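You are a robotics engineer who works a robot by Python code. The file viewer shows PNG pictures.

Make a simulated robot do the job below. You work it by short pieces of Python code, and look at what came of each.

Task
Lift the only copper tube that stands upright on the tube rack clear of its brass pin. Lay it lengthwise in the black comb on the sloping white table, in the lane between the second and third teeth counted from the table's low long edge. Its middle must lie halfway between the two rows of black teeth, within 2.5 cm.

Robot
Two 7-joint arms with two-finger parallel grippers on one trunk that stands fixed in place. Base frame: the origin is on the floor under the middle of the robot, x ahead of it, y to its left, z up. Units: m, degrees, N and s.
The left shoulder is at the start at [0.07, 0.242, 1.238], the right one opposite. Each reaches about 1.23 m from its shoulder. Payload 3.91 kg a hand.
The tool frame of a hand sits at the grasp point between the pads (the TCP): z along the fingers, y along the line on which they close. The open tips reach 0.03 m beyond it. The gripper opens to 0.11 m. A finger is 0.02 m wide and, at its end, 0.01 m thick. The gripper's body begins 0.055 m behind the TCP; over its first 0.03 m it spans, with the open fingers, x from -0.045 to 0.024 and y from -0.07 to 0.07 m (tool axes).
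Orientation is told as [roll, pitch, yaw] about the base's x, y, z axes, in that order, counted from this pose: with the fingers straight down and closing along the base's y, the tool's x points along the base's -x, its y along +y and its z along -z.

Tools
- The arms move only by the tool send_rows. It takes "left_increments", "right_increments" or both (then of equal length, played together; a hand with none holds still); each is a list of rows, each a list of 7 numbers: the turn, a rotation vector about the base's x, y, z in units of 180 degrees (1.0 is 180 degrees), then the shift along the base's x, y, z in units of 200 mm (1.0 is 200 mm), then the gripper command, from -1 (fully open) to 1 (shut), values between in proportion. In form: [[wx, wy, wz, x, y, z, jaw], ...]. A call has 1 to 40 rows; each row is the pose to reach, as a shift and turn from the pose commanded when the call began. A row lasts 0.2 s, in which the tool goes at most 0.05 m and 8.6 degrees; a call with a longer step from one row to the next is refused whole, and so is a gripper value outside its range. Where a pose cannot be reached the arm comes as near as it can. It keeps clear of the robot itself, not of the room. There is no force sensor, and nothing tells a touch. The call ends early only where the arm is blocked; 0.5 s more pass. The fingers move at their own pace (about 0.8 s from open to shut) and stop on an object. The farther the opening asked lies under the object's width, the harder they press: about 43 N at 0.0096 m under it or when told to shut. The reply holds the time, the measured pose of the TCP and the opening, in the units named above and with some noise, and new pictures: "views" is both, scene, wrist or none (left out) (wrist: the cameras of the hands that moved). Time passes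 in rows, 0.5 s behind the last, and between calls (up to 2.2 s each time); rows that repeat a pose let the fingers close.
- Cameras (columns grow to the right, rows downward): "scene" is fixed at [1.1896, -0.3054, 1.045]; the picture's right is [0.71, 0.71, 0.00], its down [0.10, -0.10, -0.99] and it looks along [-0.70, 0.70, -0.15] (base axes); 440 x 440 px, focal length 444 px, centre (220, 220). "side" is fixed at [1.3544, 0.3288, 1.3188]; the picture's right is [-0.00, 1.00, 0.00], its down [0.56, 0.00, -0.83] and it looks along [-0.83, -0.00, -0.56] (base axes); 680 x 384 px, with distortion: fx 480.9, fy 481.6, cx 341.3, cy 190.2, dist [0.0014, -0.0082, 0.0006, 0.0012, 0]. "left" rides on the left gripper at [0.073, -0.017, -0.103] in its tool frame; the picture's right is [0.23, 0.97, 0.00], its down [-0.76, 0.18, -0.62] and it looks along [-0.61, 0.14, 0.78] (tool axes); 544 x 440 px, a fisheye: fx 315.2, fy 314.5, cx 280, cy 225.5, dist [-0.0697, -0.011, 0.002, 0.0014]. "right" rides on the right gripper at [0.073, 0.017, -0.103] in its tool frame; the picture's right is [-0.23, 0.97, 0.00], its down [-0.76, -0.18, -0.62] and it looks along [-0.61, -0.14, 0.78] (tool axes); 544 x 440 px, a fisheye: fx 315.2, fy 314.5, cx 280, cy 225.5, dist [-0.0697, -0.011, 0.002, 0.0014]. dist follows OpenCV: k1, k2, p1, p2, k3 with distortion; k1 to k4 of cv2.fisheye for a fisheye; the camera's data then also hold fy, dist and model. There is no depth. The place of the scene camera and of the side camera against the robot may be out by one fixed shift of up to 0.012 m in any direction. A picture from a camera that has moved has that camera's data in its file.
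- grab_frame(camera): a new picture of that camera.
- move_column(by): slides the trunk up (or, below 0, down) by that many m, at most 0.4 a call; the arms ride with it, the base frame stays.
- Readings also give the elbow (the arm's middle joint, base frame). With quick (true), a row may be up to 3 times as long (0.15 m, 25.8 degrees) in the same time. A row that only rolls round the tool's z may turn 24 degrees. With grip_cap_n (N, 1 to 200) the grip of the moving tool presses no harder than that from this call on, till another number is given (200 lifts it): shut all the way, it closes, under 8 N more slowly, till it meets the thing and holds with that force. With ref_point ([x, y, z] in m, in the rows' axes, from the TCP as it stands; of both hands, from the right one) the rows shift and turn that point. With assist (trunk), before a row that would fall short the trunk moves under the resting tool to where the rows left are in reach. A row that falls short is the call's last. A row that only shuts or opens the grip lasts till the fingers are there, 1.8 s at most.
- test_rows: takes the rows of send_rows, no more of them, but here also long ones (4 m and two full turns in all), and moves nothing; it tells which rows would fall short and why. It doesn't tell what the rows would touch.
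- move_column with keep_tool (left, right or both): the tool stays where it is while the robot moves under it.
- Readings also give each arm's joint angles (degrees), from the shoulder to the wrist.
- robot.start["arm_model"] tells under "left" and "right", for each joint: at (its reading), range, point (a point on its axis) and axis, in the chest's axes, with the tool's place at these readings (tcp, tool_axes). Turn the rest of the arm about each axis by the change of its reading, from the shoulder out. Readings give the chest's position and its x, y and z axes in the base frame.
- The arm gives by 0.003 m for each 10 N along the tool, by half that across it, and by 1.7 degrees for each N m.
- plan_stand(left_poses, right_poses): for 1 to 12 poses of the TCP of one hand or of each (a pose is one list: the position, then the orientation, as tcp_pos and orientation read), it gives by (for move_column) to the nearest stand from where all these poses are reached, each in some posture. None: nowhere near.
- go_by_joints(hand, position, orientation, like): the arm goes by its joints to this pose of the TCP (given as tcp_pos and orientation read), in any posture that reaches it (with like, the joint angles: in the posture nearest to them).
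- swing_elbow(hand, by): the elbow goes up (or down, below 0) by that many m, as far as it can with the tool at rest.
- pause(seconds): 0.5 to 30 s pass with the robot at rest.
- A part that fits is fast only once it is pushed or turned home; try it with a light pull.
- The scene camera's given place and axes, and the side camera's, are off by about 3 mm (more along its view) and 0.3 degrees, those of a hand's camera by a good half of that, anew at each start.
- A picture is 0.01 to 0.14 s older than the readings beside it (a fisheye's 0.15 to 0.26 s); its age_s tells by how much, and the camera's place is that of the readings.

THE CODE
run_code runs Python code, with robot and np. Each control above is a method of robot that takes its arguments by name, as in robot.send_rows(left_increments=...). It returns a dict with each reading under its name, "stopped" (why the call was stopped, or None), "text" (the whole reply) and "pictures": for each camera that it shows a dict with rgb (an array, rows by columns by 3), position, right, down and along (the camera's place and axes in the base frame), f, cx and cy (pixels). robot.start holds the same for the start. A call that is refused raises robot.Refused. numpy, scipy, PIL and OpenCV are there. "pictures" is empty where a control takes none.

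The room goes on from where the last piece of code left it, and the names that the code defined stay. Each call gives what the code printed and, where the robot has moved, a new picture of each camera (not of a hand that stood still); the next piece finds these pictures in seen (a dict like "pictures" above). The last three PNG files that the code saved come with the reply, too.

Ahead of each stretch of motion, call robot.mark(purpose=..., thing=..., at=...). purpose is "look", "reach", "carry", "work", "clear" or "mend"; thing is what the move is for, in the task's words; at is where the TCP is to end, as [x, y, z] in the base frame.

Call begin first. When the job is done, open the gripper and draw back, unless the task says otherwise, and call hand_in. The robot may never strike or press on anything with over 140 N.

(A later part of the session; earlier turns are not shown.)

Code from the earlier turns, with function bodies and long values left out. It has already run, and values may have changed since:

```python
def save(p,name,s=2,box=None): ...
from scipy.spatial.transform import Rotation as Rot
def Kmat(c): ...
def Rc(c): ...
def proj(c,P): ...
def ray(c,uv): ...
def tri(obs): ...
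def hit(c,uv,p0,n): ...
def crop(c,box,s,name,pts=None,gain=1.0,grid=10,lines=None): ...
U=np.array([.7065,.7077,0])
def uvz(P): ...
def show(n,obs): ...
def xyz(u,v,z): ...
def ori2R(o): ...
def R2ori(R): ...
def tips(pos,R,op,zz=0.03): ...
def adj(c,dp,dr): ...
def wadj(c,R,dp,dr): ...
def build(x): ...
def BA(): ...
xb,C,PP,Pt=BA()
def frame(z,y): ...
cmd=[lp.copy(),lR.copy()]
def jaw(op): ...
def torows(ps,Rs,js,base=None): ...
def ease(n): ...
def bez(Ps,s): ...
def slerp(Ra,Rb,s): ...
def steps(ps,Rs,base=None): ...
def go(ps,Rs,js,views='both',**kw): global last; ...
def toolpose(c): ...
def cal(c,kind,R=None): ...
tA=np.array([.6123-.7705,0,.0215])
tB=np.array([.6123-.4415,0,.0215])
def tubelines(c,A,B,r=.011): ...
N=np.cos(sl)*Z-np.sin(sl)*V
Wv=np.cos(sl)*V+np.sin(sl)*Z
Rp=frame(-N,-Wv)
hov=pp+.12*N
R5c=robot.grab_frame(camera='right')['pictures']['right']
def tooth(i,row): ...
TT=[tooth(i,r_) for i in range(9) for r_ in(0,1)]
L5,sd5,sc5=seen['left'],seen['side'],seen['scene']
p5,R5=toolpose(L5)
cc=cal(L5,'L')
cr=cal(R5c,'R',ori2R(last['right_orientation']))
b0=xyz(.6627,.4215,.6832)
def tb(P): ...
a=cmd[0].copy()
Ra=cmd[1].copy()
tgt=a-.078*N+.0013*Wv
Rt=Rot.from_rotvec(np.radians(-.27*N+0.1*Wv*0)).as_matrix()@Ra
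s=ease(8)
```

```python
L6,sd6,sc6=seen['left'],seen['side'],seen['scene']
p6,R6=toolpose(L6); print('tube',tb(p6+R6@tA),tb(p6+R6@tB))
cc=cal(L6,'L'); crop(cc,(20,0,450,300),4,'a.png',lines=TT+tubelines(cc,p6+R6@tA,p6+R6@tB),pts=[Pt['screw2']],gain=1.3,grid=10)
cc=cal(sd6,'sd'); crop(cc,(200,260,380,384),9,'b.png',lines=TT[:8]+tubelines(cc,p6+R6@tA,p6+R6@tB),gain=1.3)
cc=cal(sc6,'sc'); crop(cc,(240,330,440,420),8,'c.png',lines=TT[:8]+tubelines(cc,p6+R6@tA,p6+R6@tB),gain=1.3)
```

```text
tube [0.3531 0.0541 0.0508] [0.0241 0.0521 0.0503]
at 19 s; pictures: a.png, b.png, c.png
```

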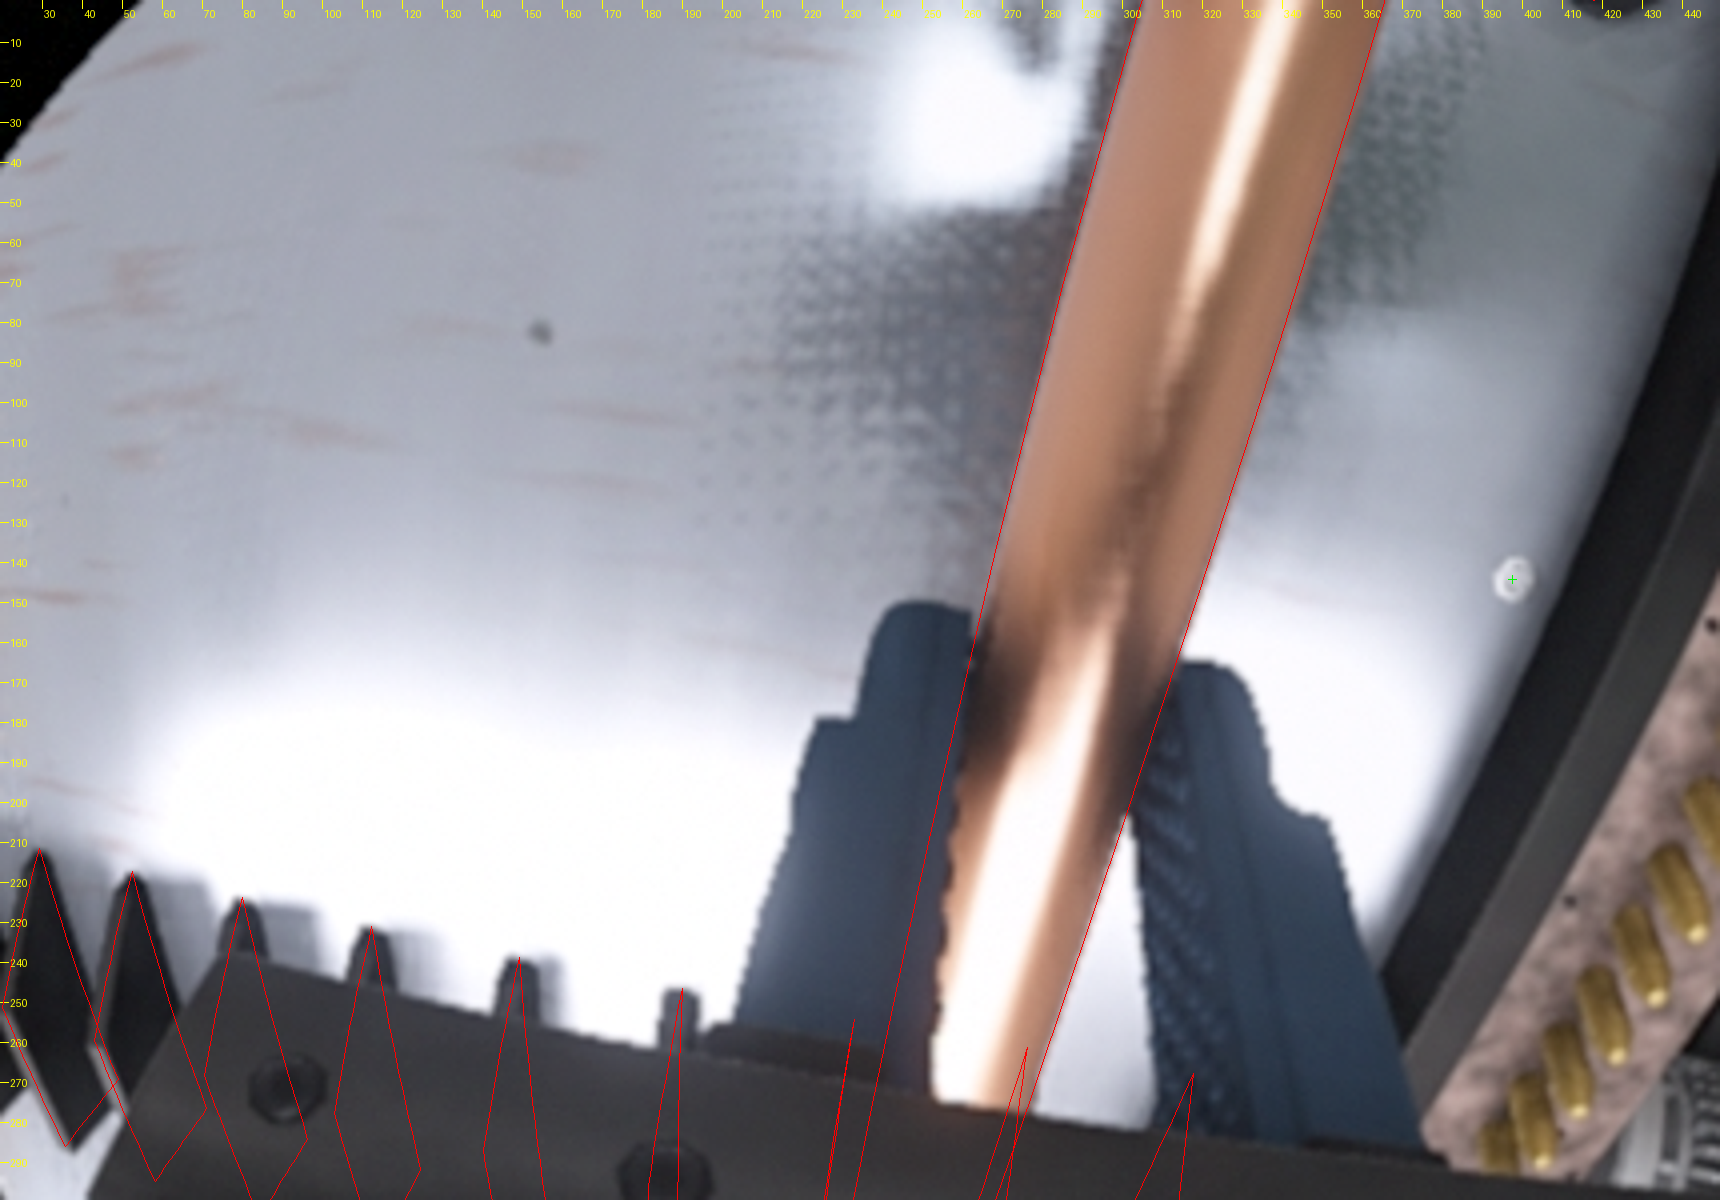

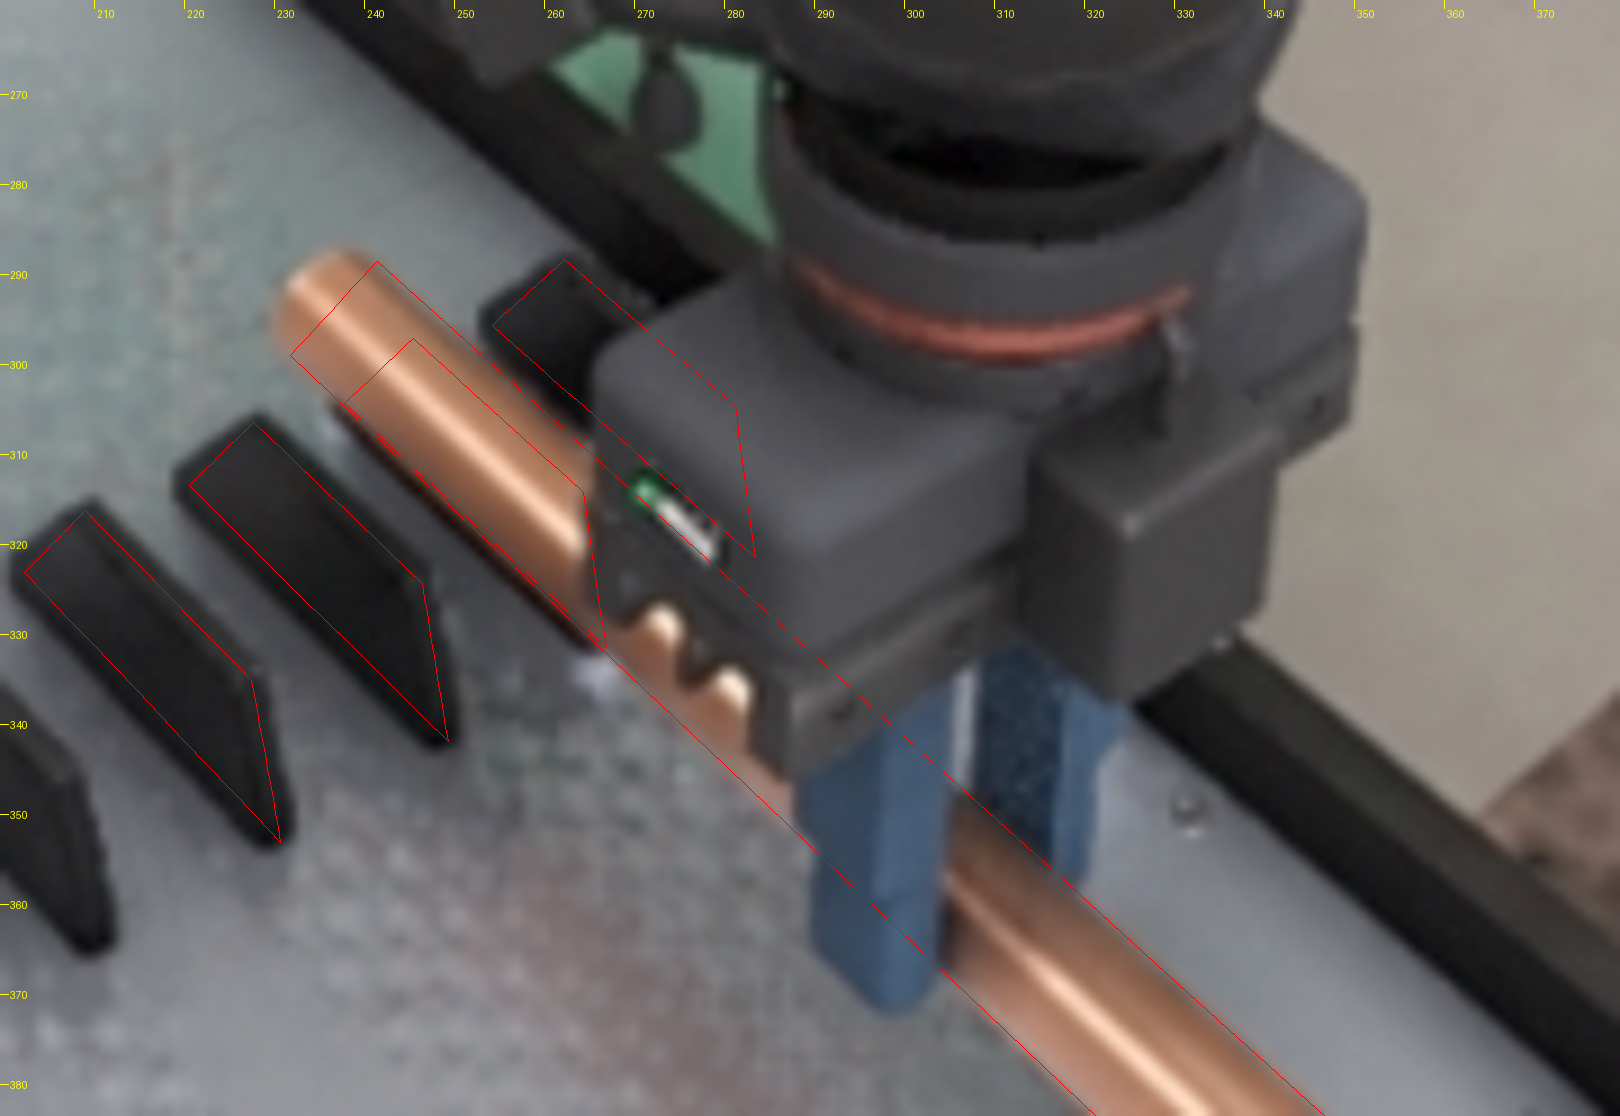

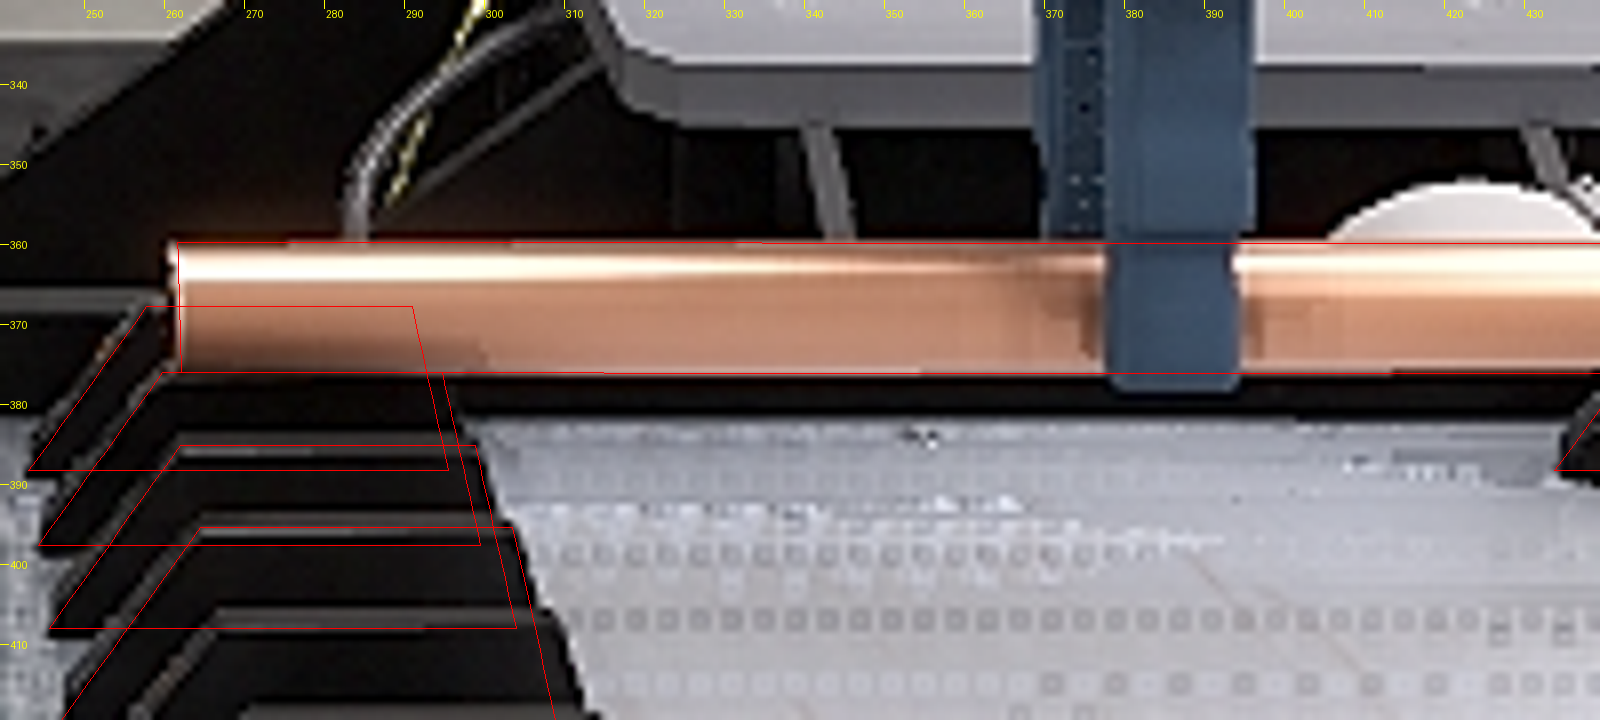

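```python
a=cmd[0].copy(); Ra=cmd[1].copy()
Rt=Rot.from_rotvec(np.radians(.1*N)).as_matrix()@Ra
s=ease(8); sw=np.clip(s/.2,0,1)
ps=a-np.outer(s,.0395*N)-np.outer(sw,.0012*Wv)
r7=go(list(ps),list(slerp(Ra,Rt,sw)),[1]*8)
```

```text
time: 20.5
left_tcp_pos: [0.9376, 0.2729, 0.7238]
left_orientation: [-7.3, -0.1, 44.7]
left_opening: 0.0212
left_joint angles: [38.1, 14.5, -17.4, 68.9, 26.3, -96.1, 55.9]
left_elbow: [0.4222, 0.3689, 0.8437]
right_tcp_pos: [0.5413, -0.0277, 1.073]
right_orientation: [0.0, 0.2, 0.0]
right_opening: 0.1101
right_joint angles: [133.2, 22.1, -131.3, 129.9, 112.3, -51.2, 85.1]
right_elbow: [0.4583, -0.4188, 1.5688]
left joints allow a turn about the tool's z of: [240.0, -140.0]
trunk travel left (down, up): [-0.683, 0.257]
chest position: [0.0121, 0.001, 1.2375]
chest axes: [[0.9999, 0.0, -0.01], [0.0, 1.0, -0.0006], [0.01, 0.0006, 0.9999]]
uvz [0.8555 0.4707 0.7238] err [-0.004  -0.0015  0.002 ] rot err uvz [ 0.0167  0.254  -0.0371]
at 21 s; pictures: scene, left, side
```

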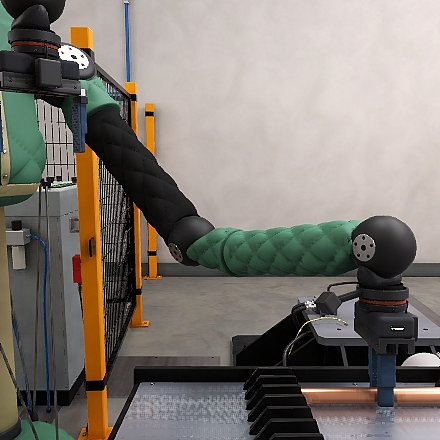

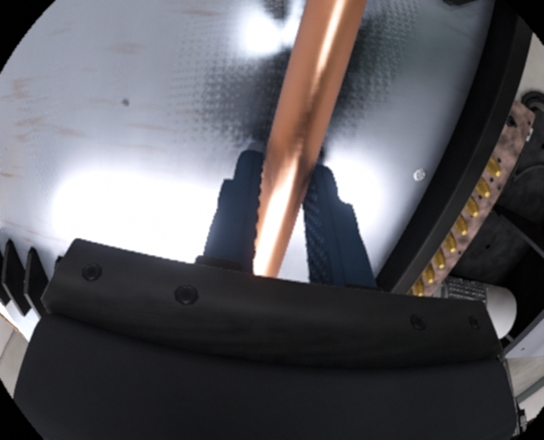

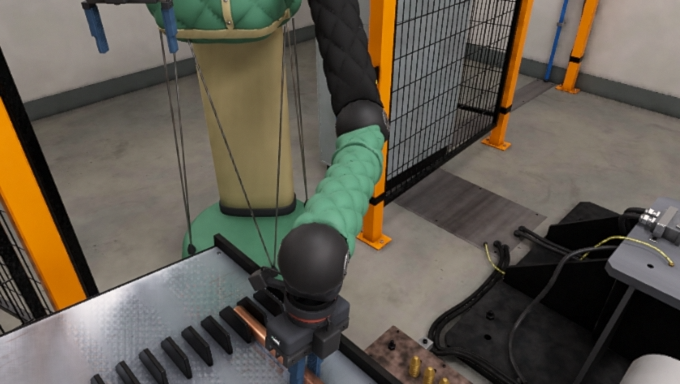

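```python
L7,sd7,sc7=seen['left'],seen['side'],seen['scene']
p7,R7=toolpose(L7); print('tube',tb(p7+R7@tA),tb(p7+R7@tB))
cc=cal(L7,'L'); crop(cc,(20,0,480,300),3,'a.png',lines=TT+tubelines(cc,p7+R7@tA,p7+R7@tB),pts=[Pt['screw2']],gain=1.3,grid=20)
cc=cal(sd7,'sd'); crop(cc,(200,270,360,384),9,'b.png',lines=tubelines(cc,p7+R7@tA,p7+R7@tB),gain=1.3)
cc=cal(sc7,'sc'); crop(cc,(240,345,440,430),8,'c.png',lines=tubelines(cc,p7+R7@tA,p7+R7@tB),gain=1.3)
```

```text
tube [0.352  0.0541 0.0099] [0.023  0.0523 0.0104]
at 21 s; pictures: a.png, b.png, c.png
```

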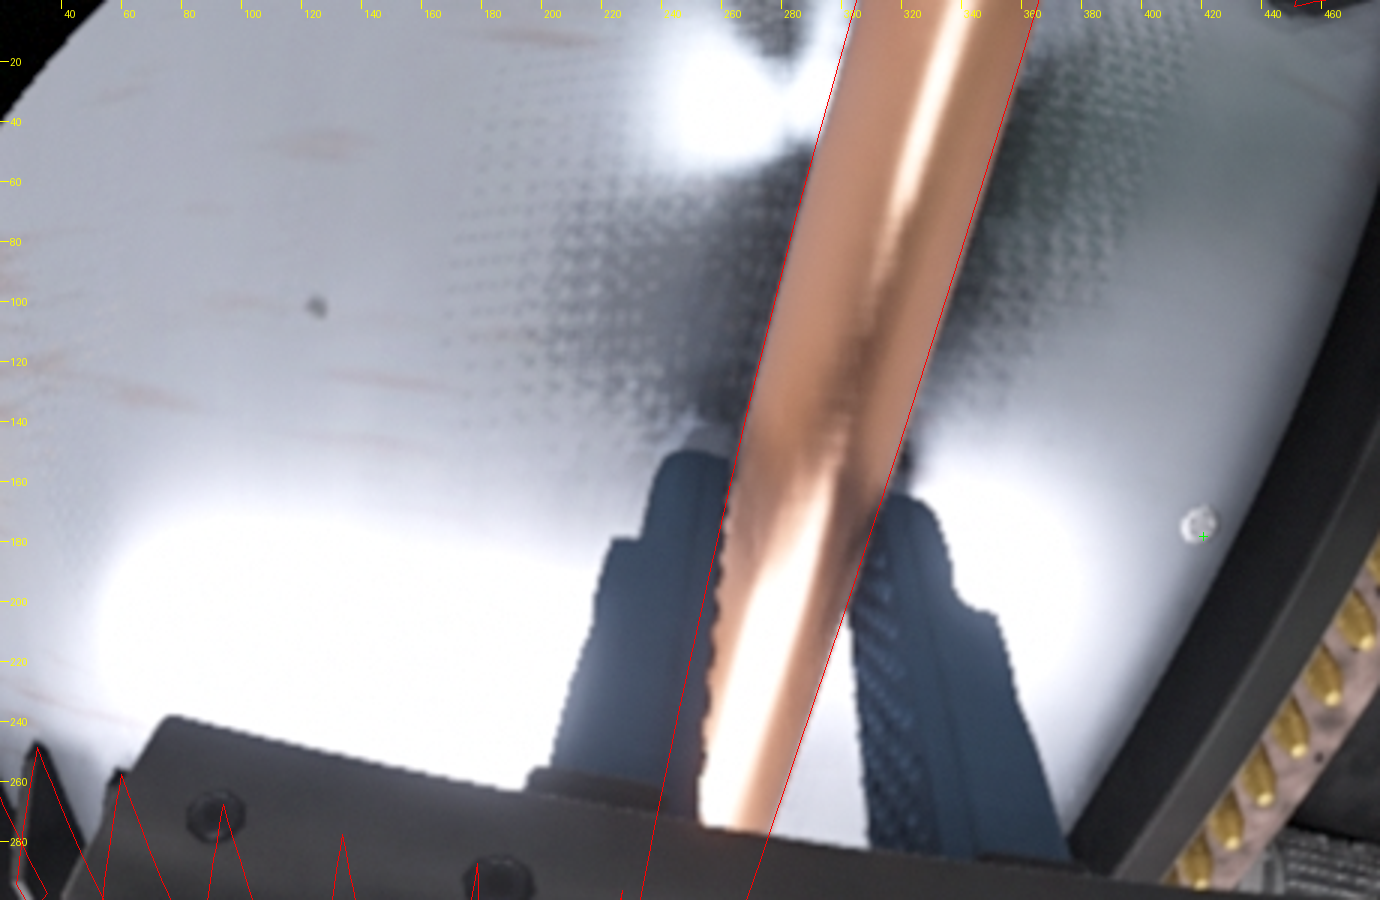

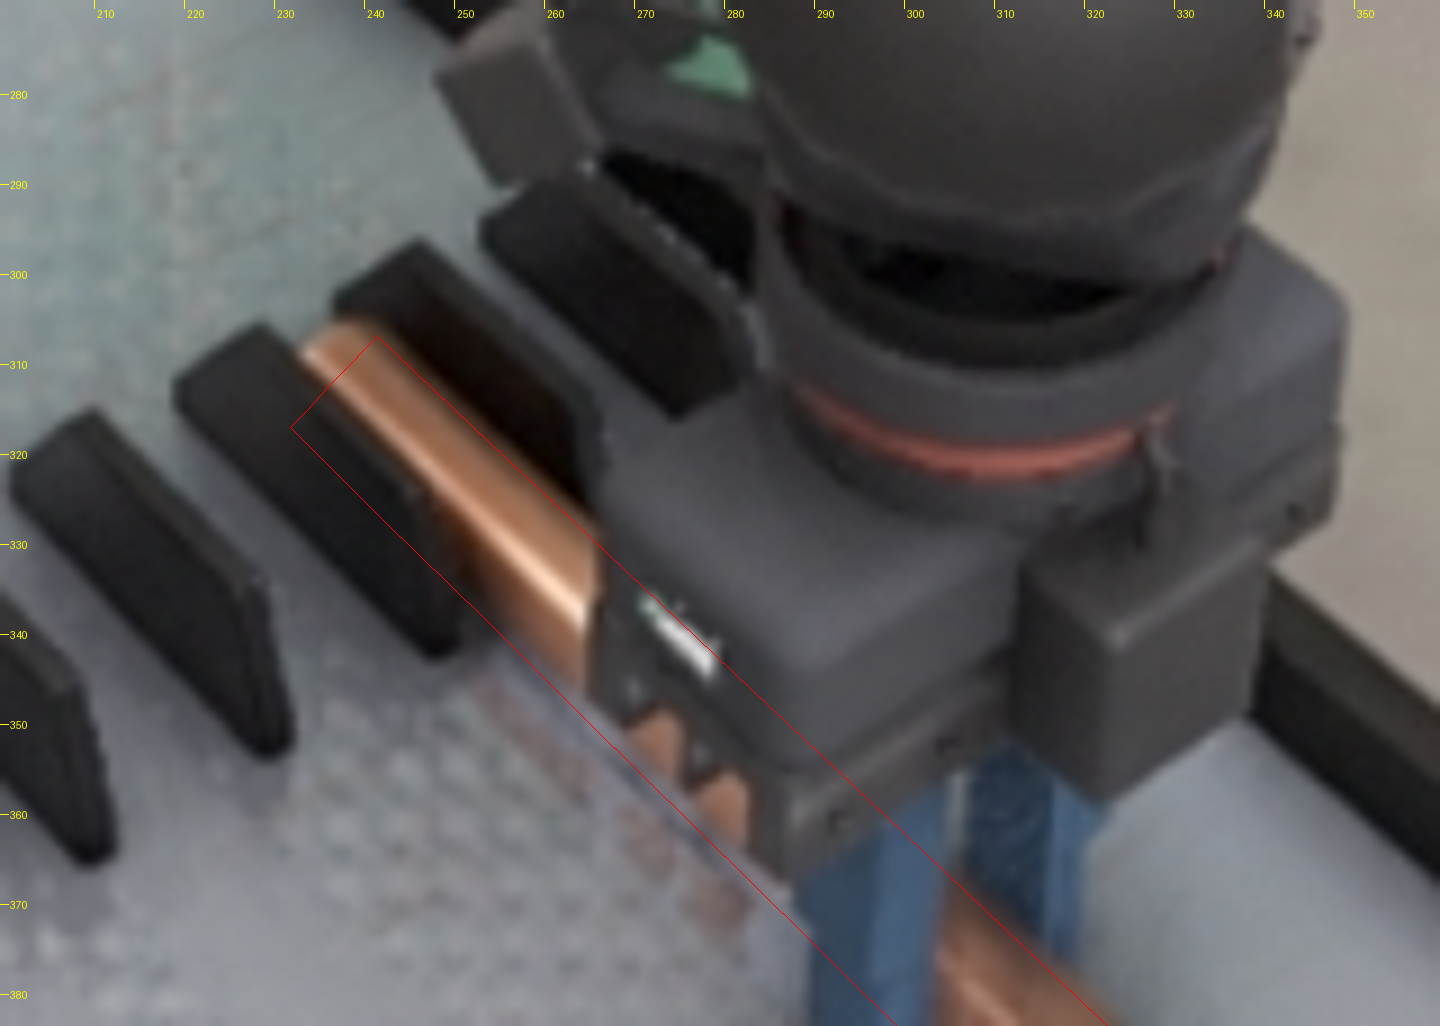

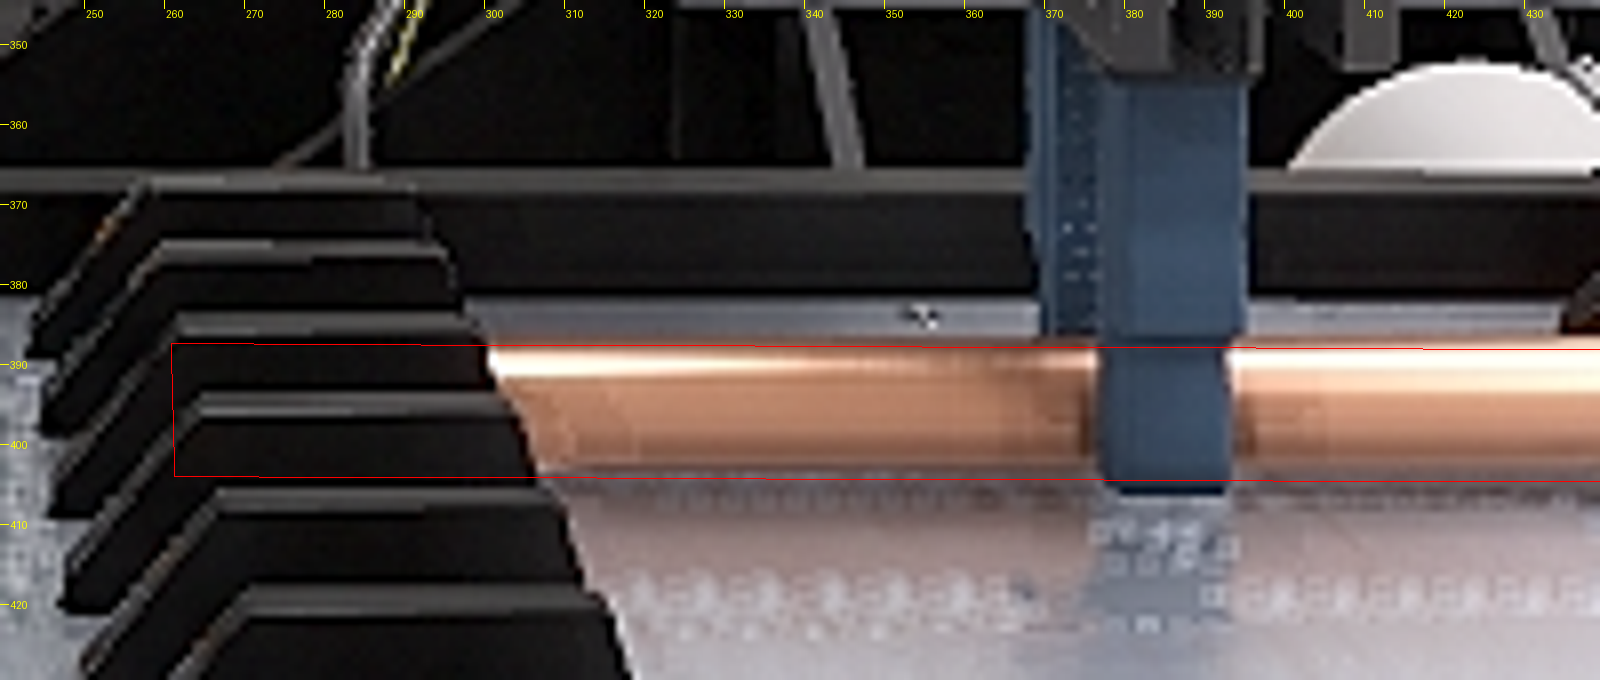

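```python
a=cmd[0].copy(); Ra=cmd[1].copy(); up=a+.14*N
robot.mark(purpose='clear',thing='copper tube in the comb',at=[float(q) for q in up])
s=ease(9)
ps=[a]*4+list(a+np.outer(s,up-a))
js=[jaw(.03),jaw(.042),jaw(.05),jaw(.055)]+list(jaw(.055)+(-1-jaw(.055))*np.clip(s*1.3,0,1))
r8=go(ps,[Ra]*len(ps),js)
```

```text
time: 24.5
left_tcp_pos: [0.9253, 0.2857, 0.8618]
left_orientation: [-7.2, -0.4, 44.6]
left_opening: 0.1099
left_joint angles: [41.4, 16.7, -15.5, 79.5, 28.9, -109.2, 58.8]
left_elbow: [0.4442, 0.3904, 0.8707]
right_tcp_pos: [0.5413, -0.0275, 1.073]
right_orientation: [0.0, 0.2, 0.0]
right_opening: 0.1101
right_joint angles: [133.2, 22.1, -131.3, 129.9, 112.2, -51.1, 85.1]
right_elbow: [0.4615, -0.4226, 1.5694]
left joints allow a turn about the tool's z of: [250.0, -150.0]
trunk travel left (down, up): [-0.683, 0.257]
chest position: [0.0121, 0.0016, 1.2381]
chest axes: [[1.0, 0.0, -0.0098], [0.0, 1.0, -0.0007], [0.0098, 0.0007, 1.0]]
uvz [0.8559 0.453  0.8618] err [-0.0036 -0.0015  0.0011] rot err uvz [ 0.1145  0.5547 -0.1368]
at 25 s; pictures: scene, left, side
```

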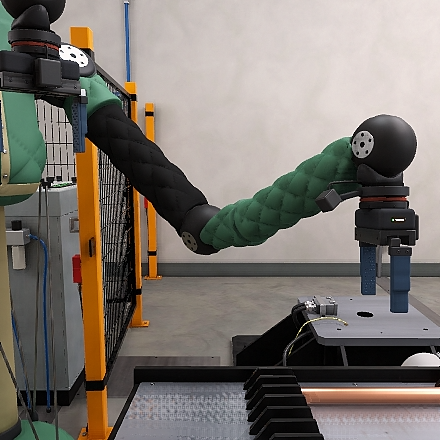

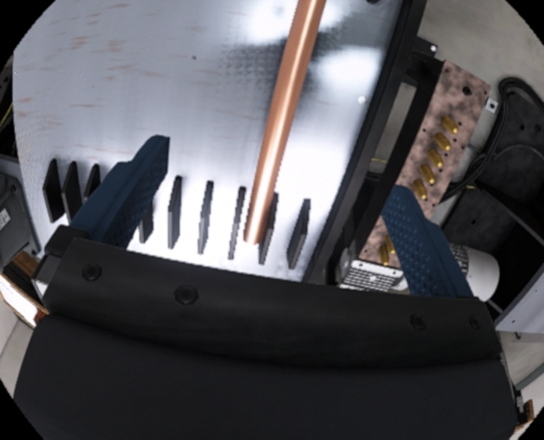

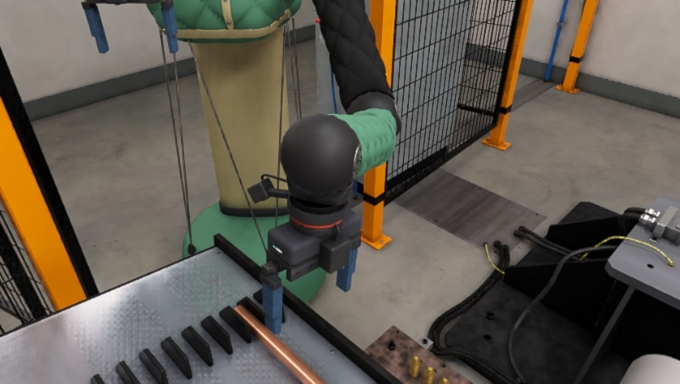

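```python
L8,sd8,sc8=seen['left'],seen['side'],seen['scene']
A=b0+.352*U+.049*Wv+.011*N; B=b0+.023*U+.049*Wv+.011*N
cc=cal(L8,'L'); crop(cc,(20,0,440,300),4,'a.png',lines=tubelines(cc,A,B),gain=1.3,grid=20)
cs=cal(sd8,'sd'); crop(cs,(80,230,400,384),5,'b.png',lines=tubelines(cs,A,B),gain=1.3)
c3=cal(sc8,'sc'); crop(c3,(240,345,440,430),8,'c.png',lines=tubelines(c3,A,B),gain=1.3)
```

```text
at 25 s; pictures: a.png, b.png, c.png
```

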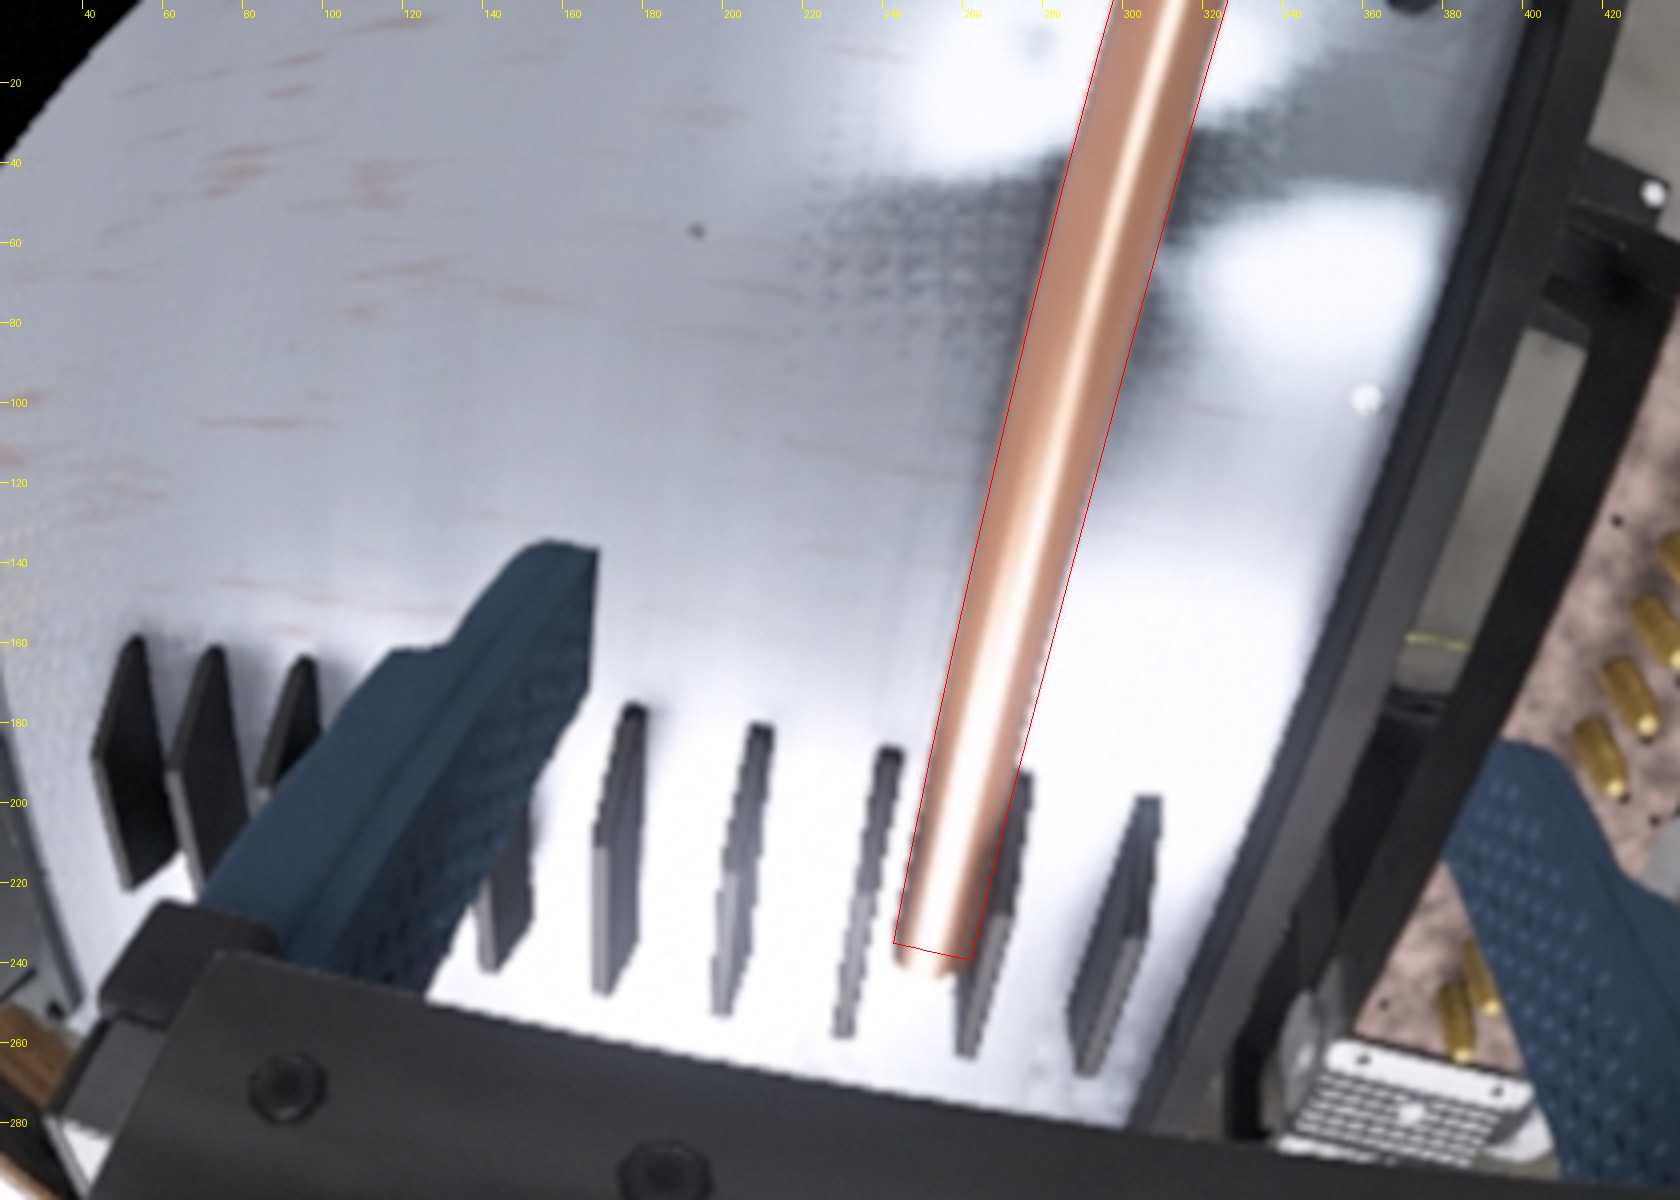

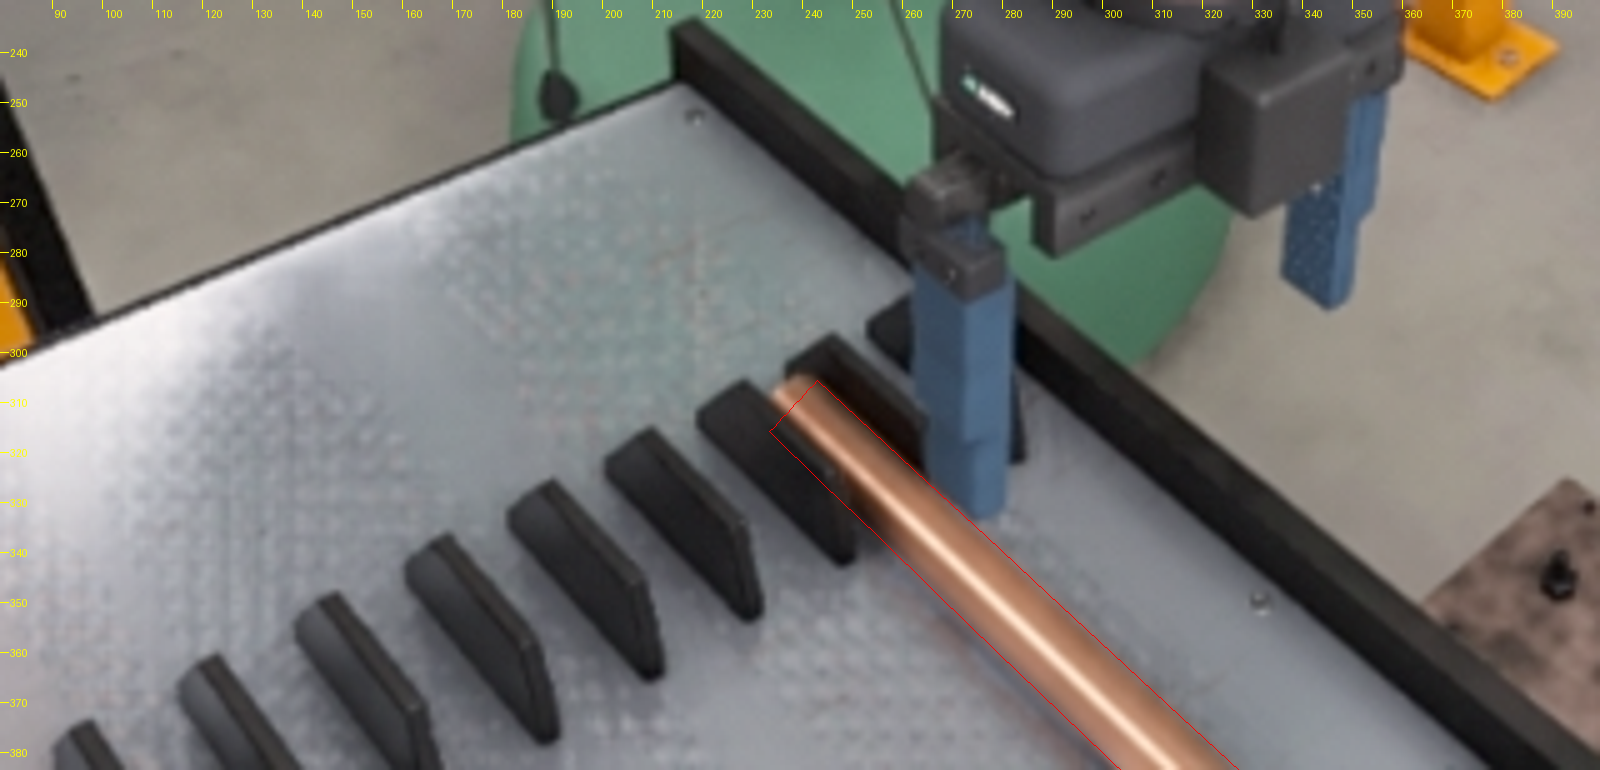

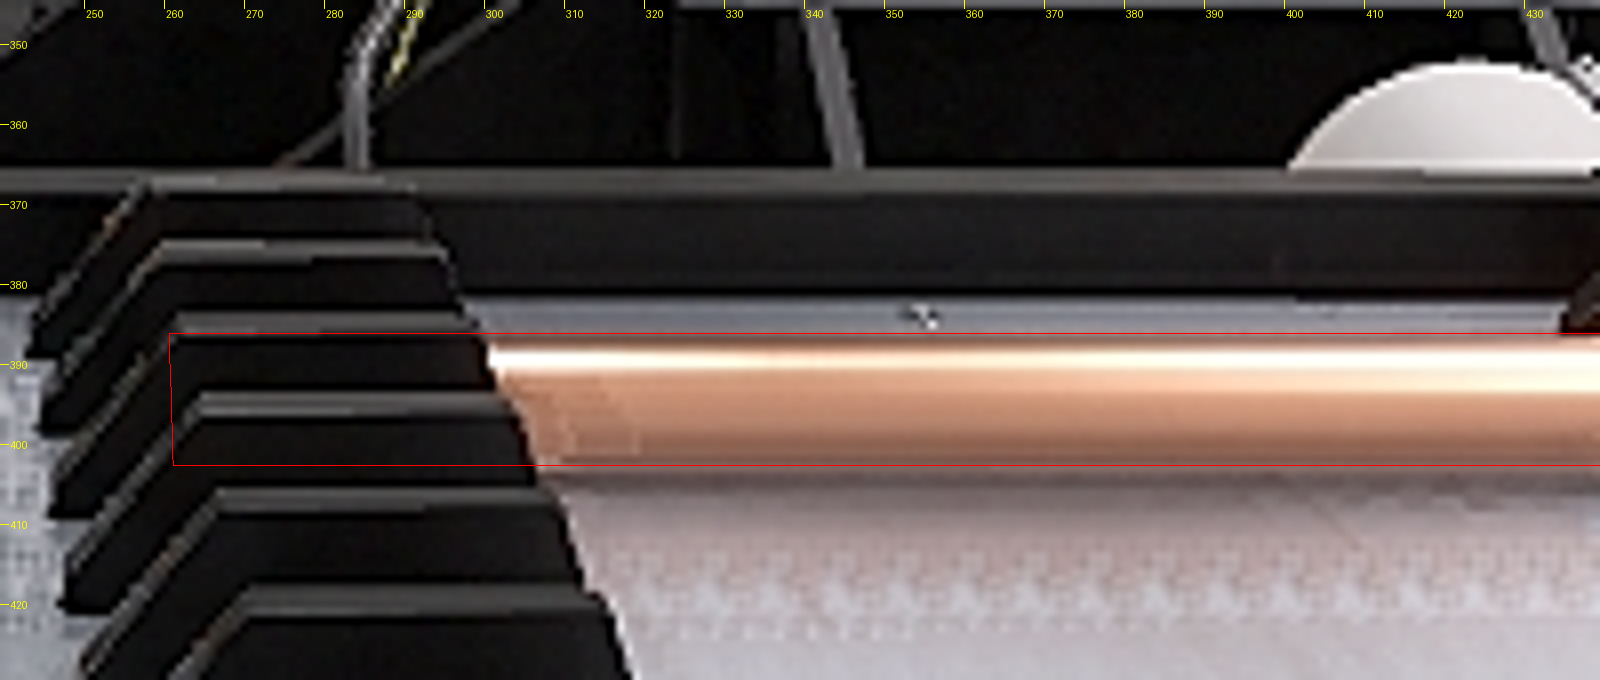

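Request:
hand_in()

```text
Handed in.
```

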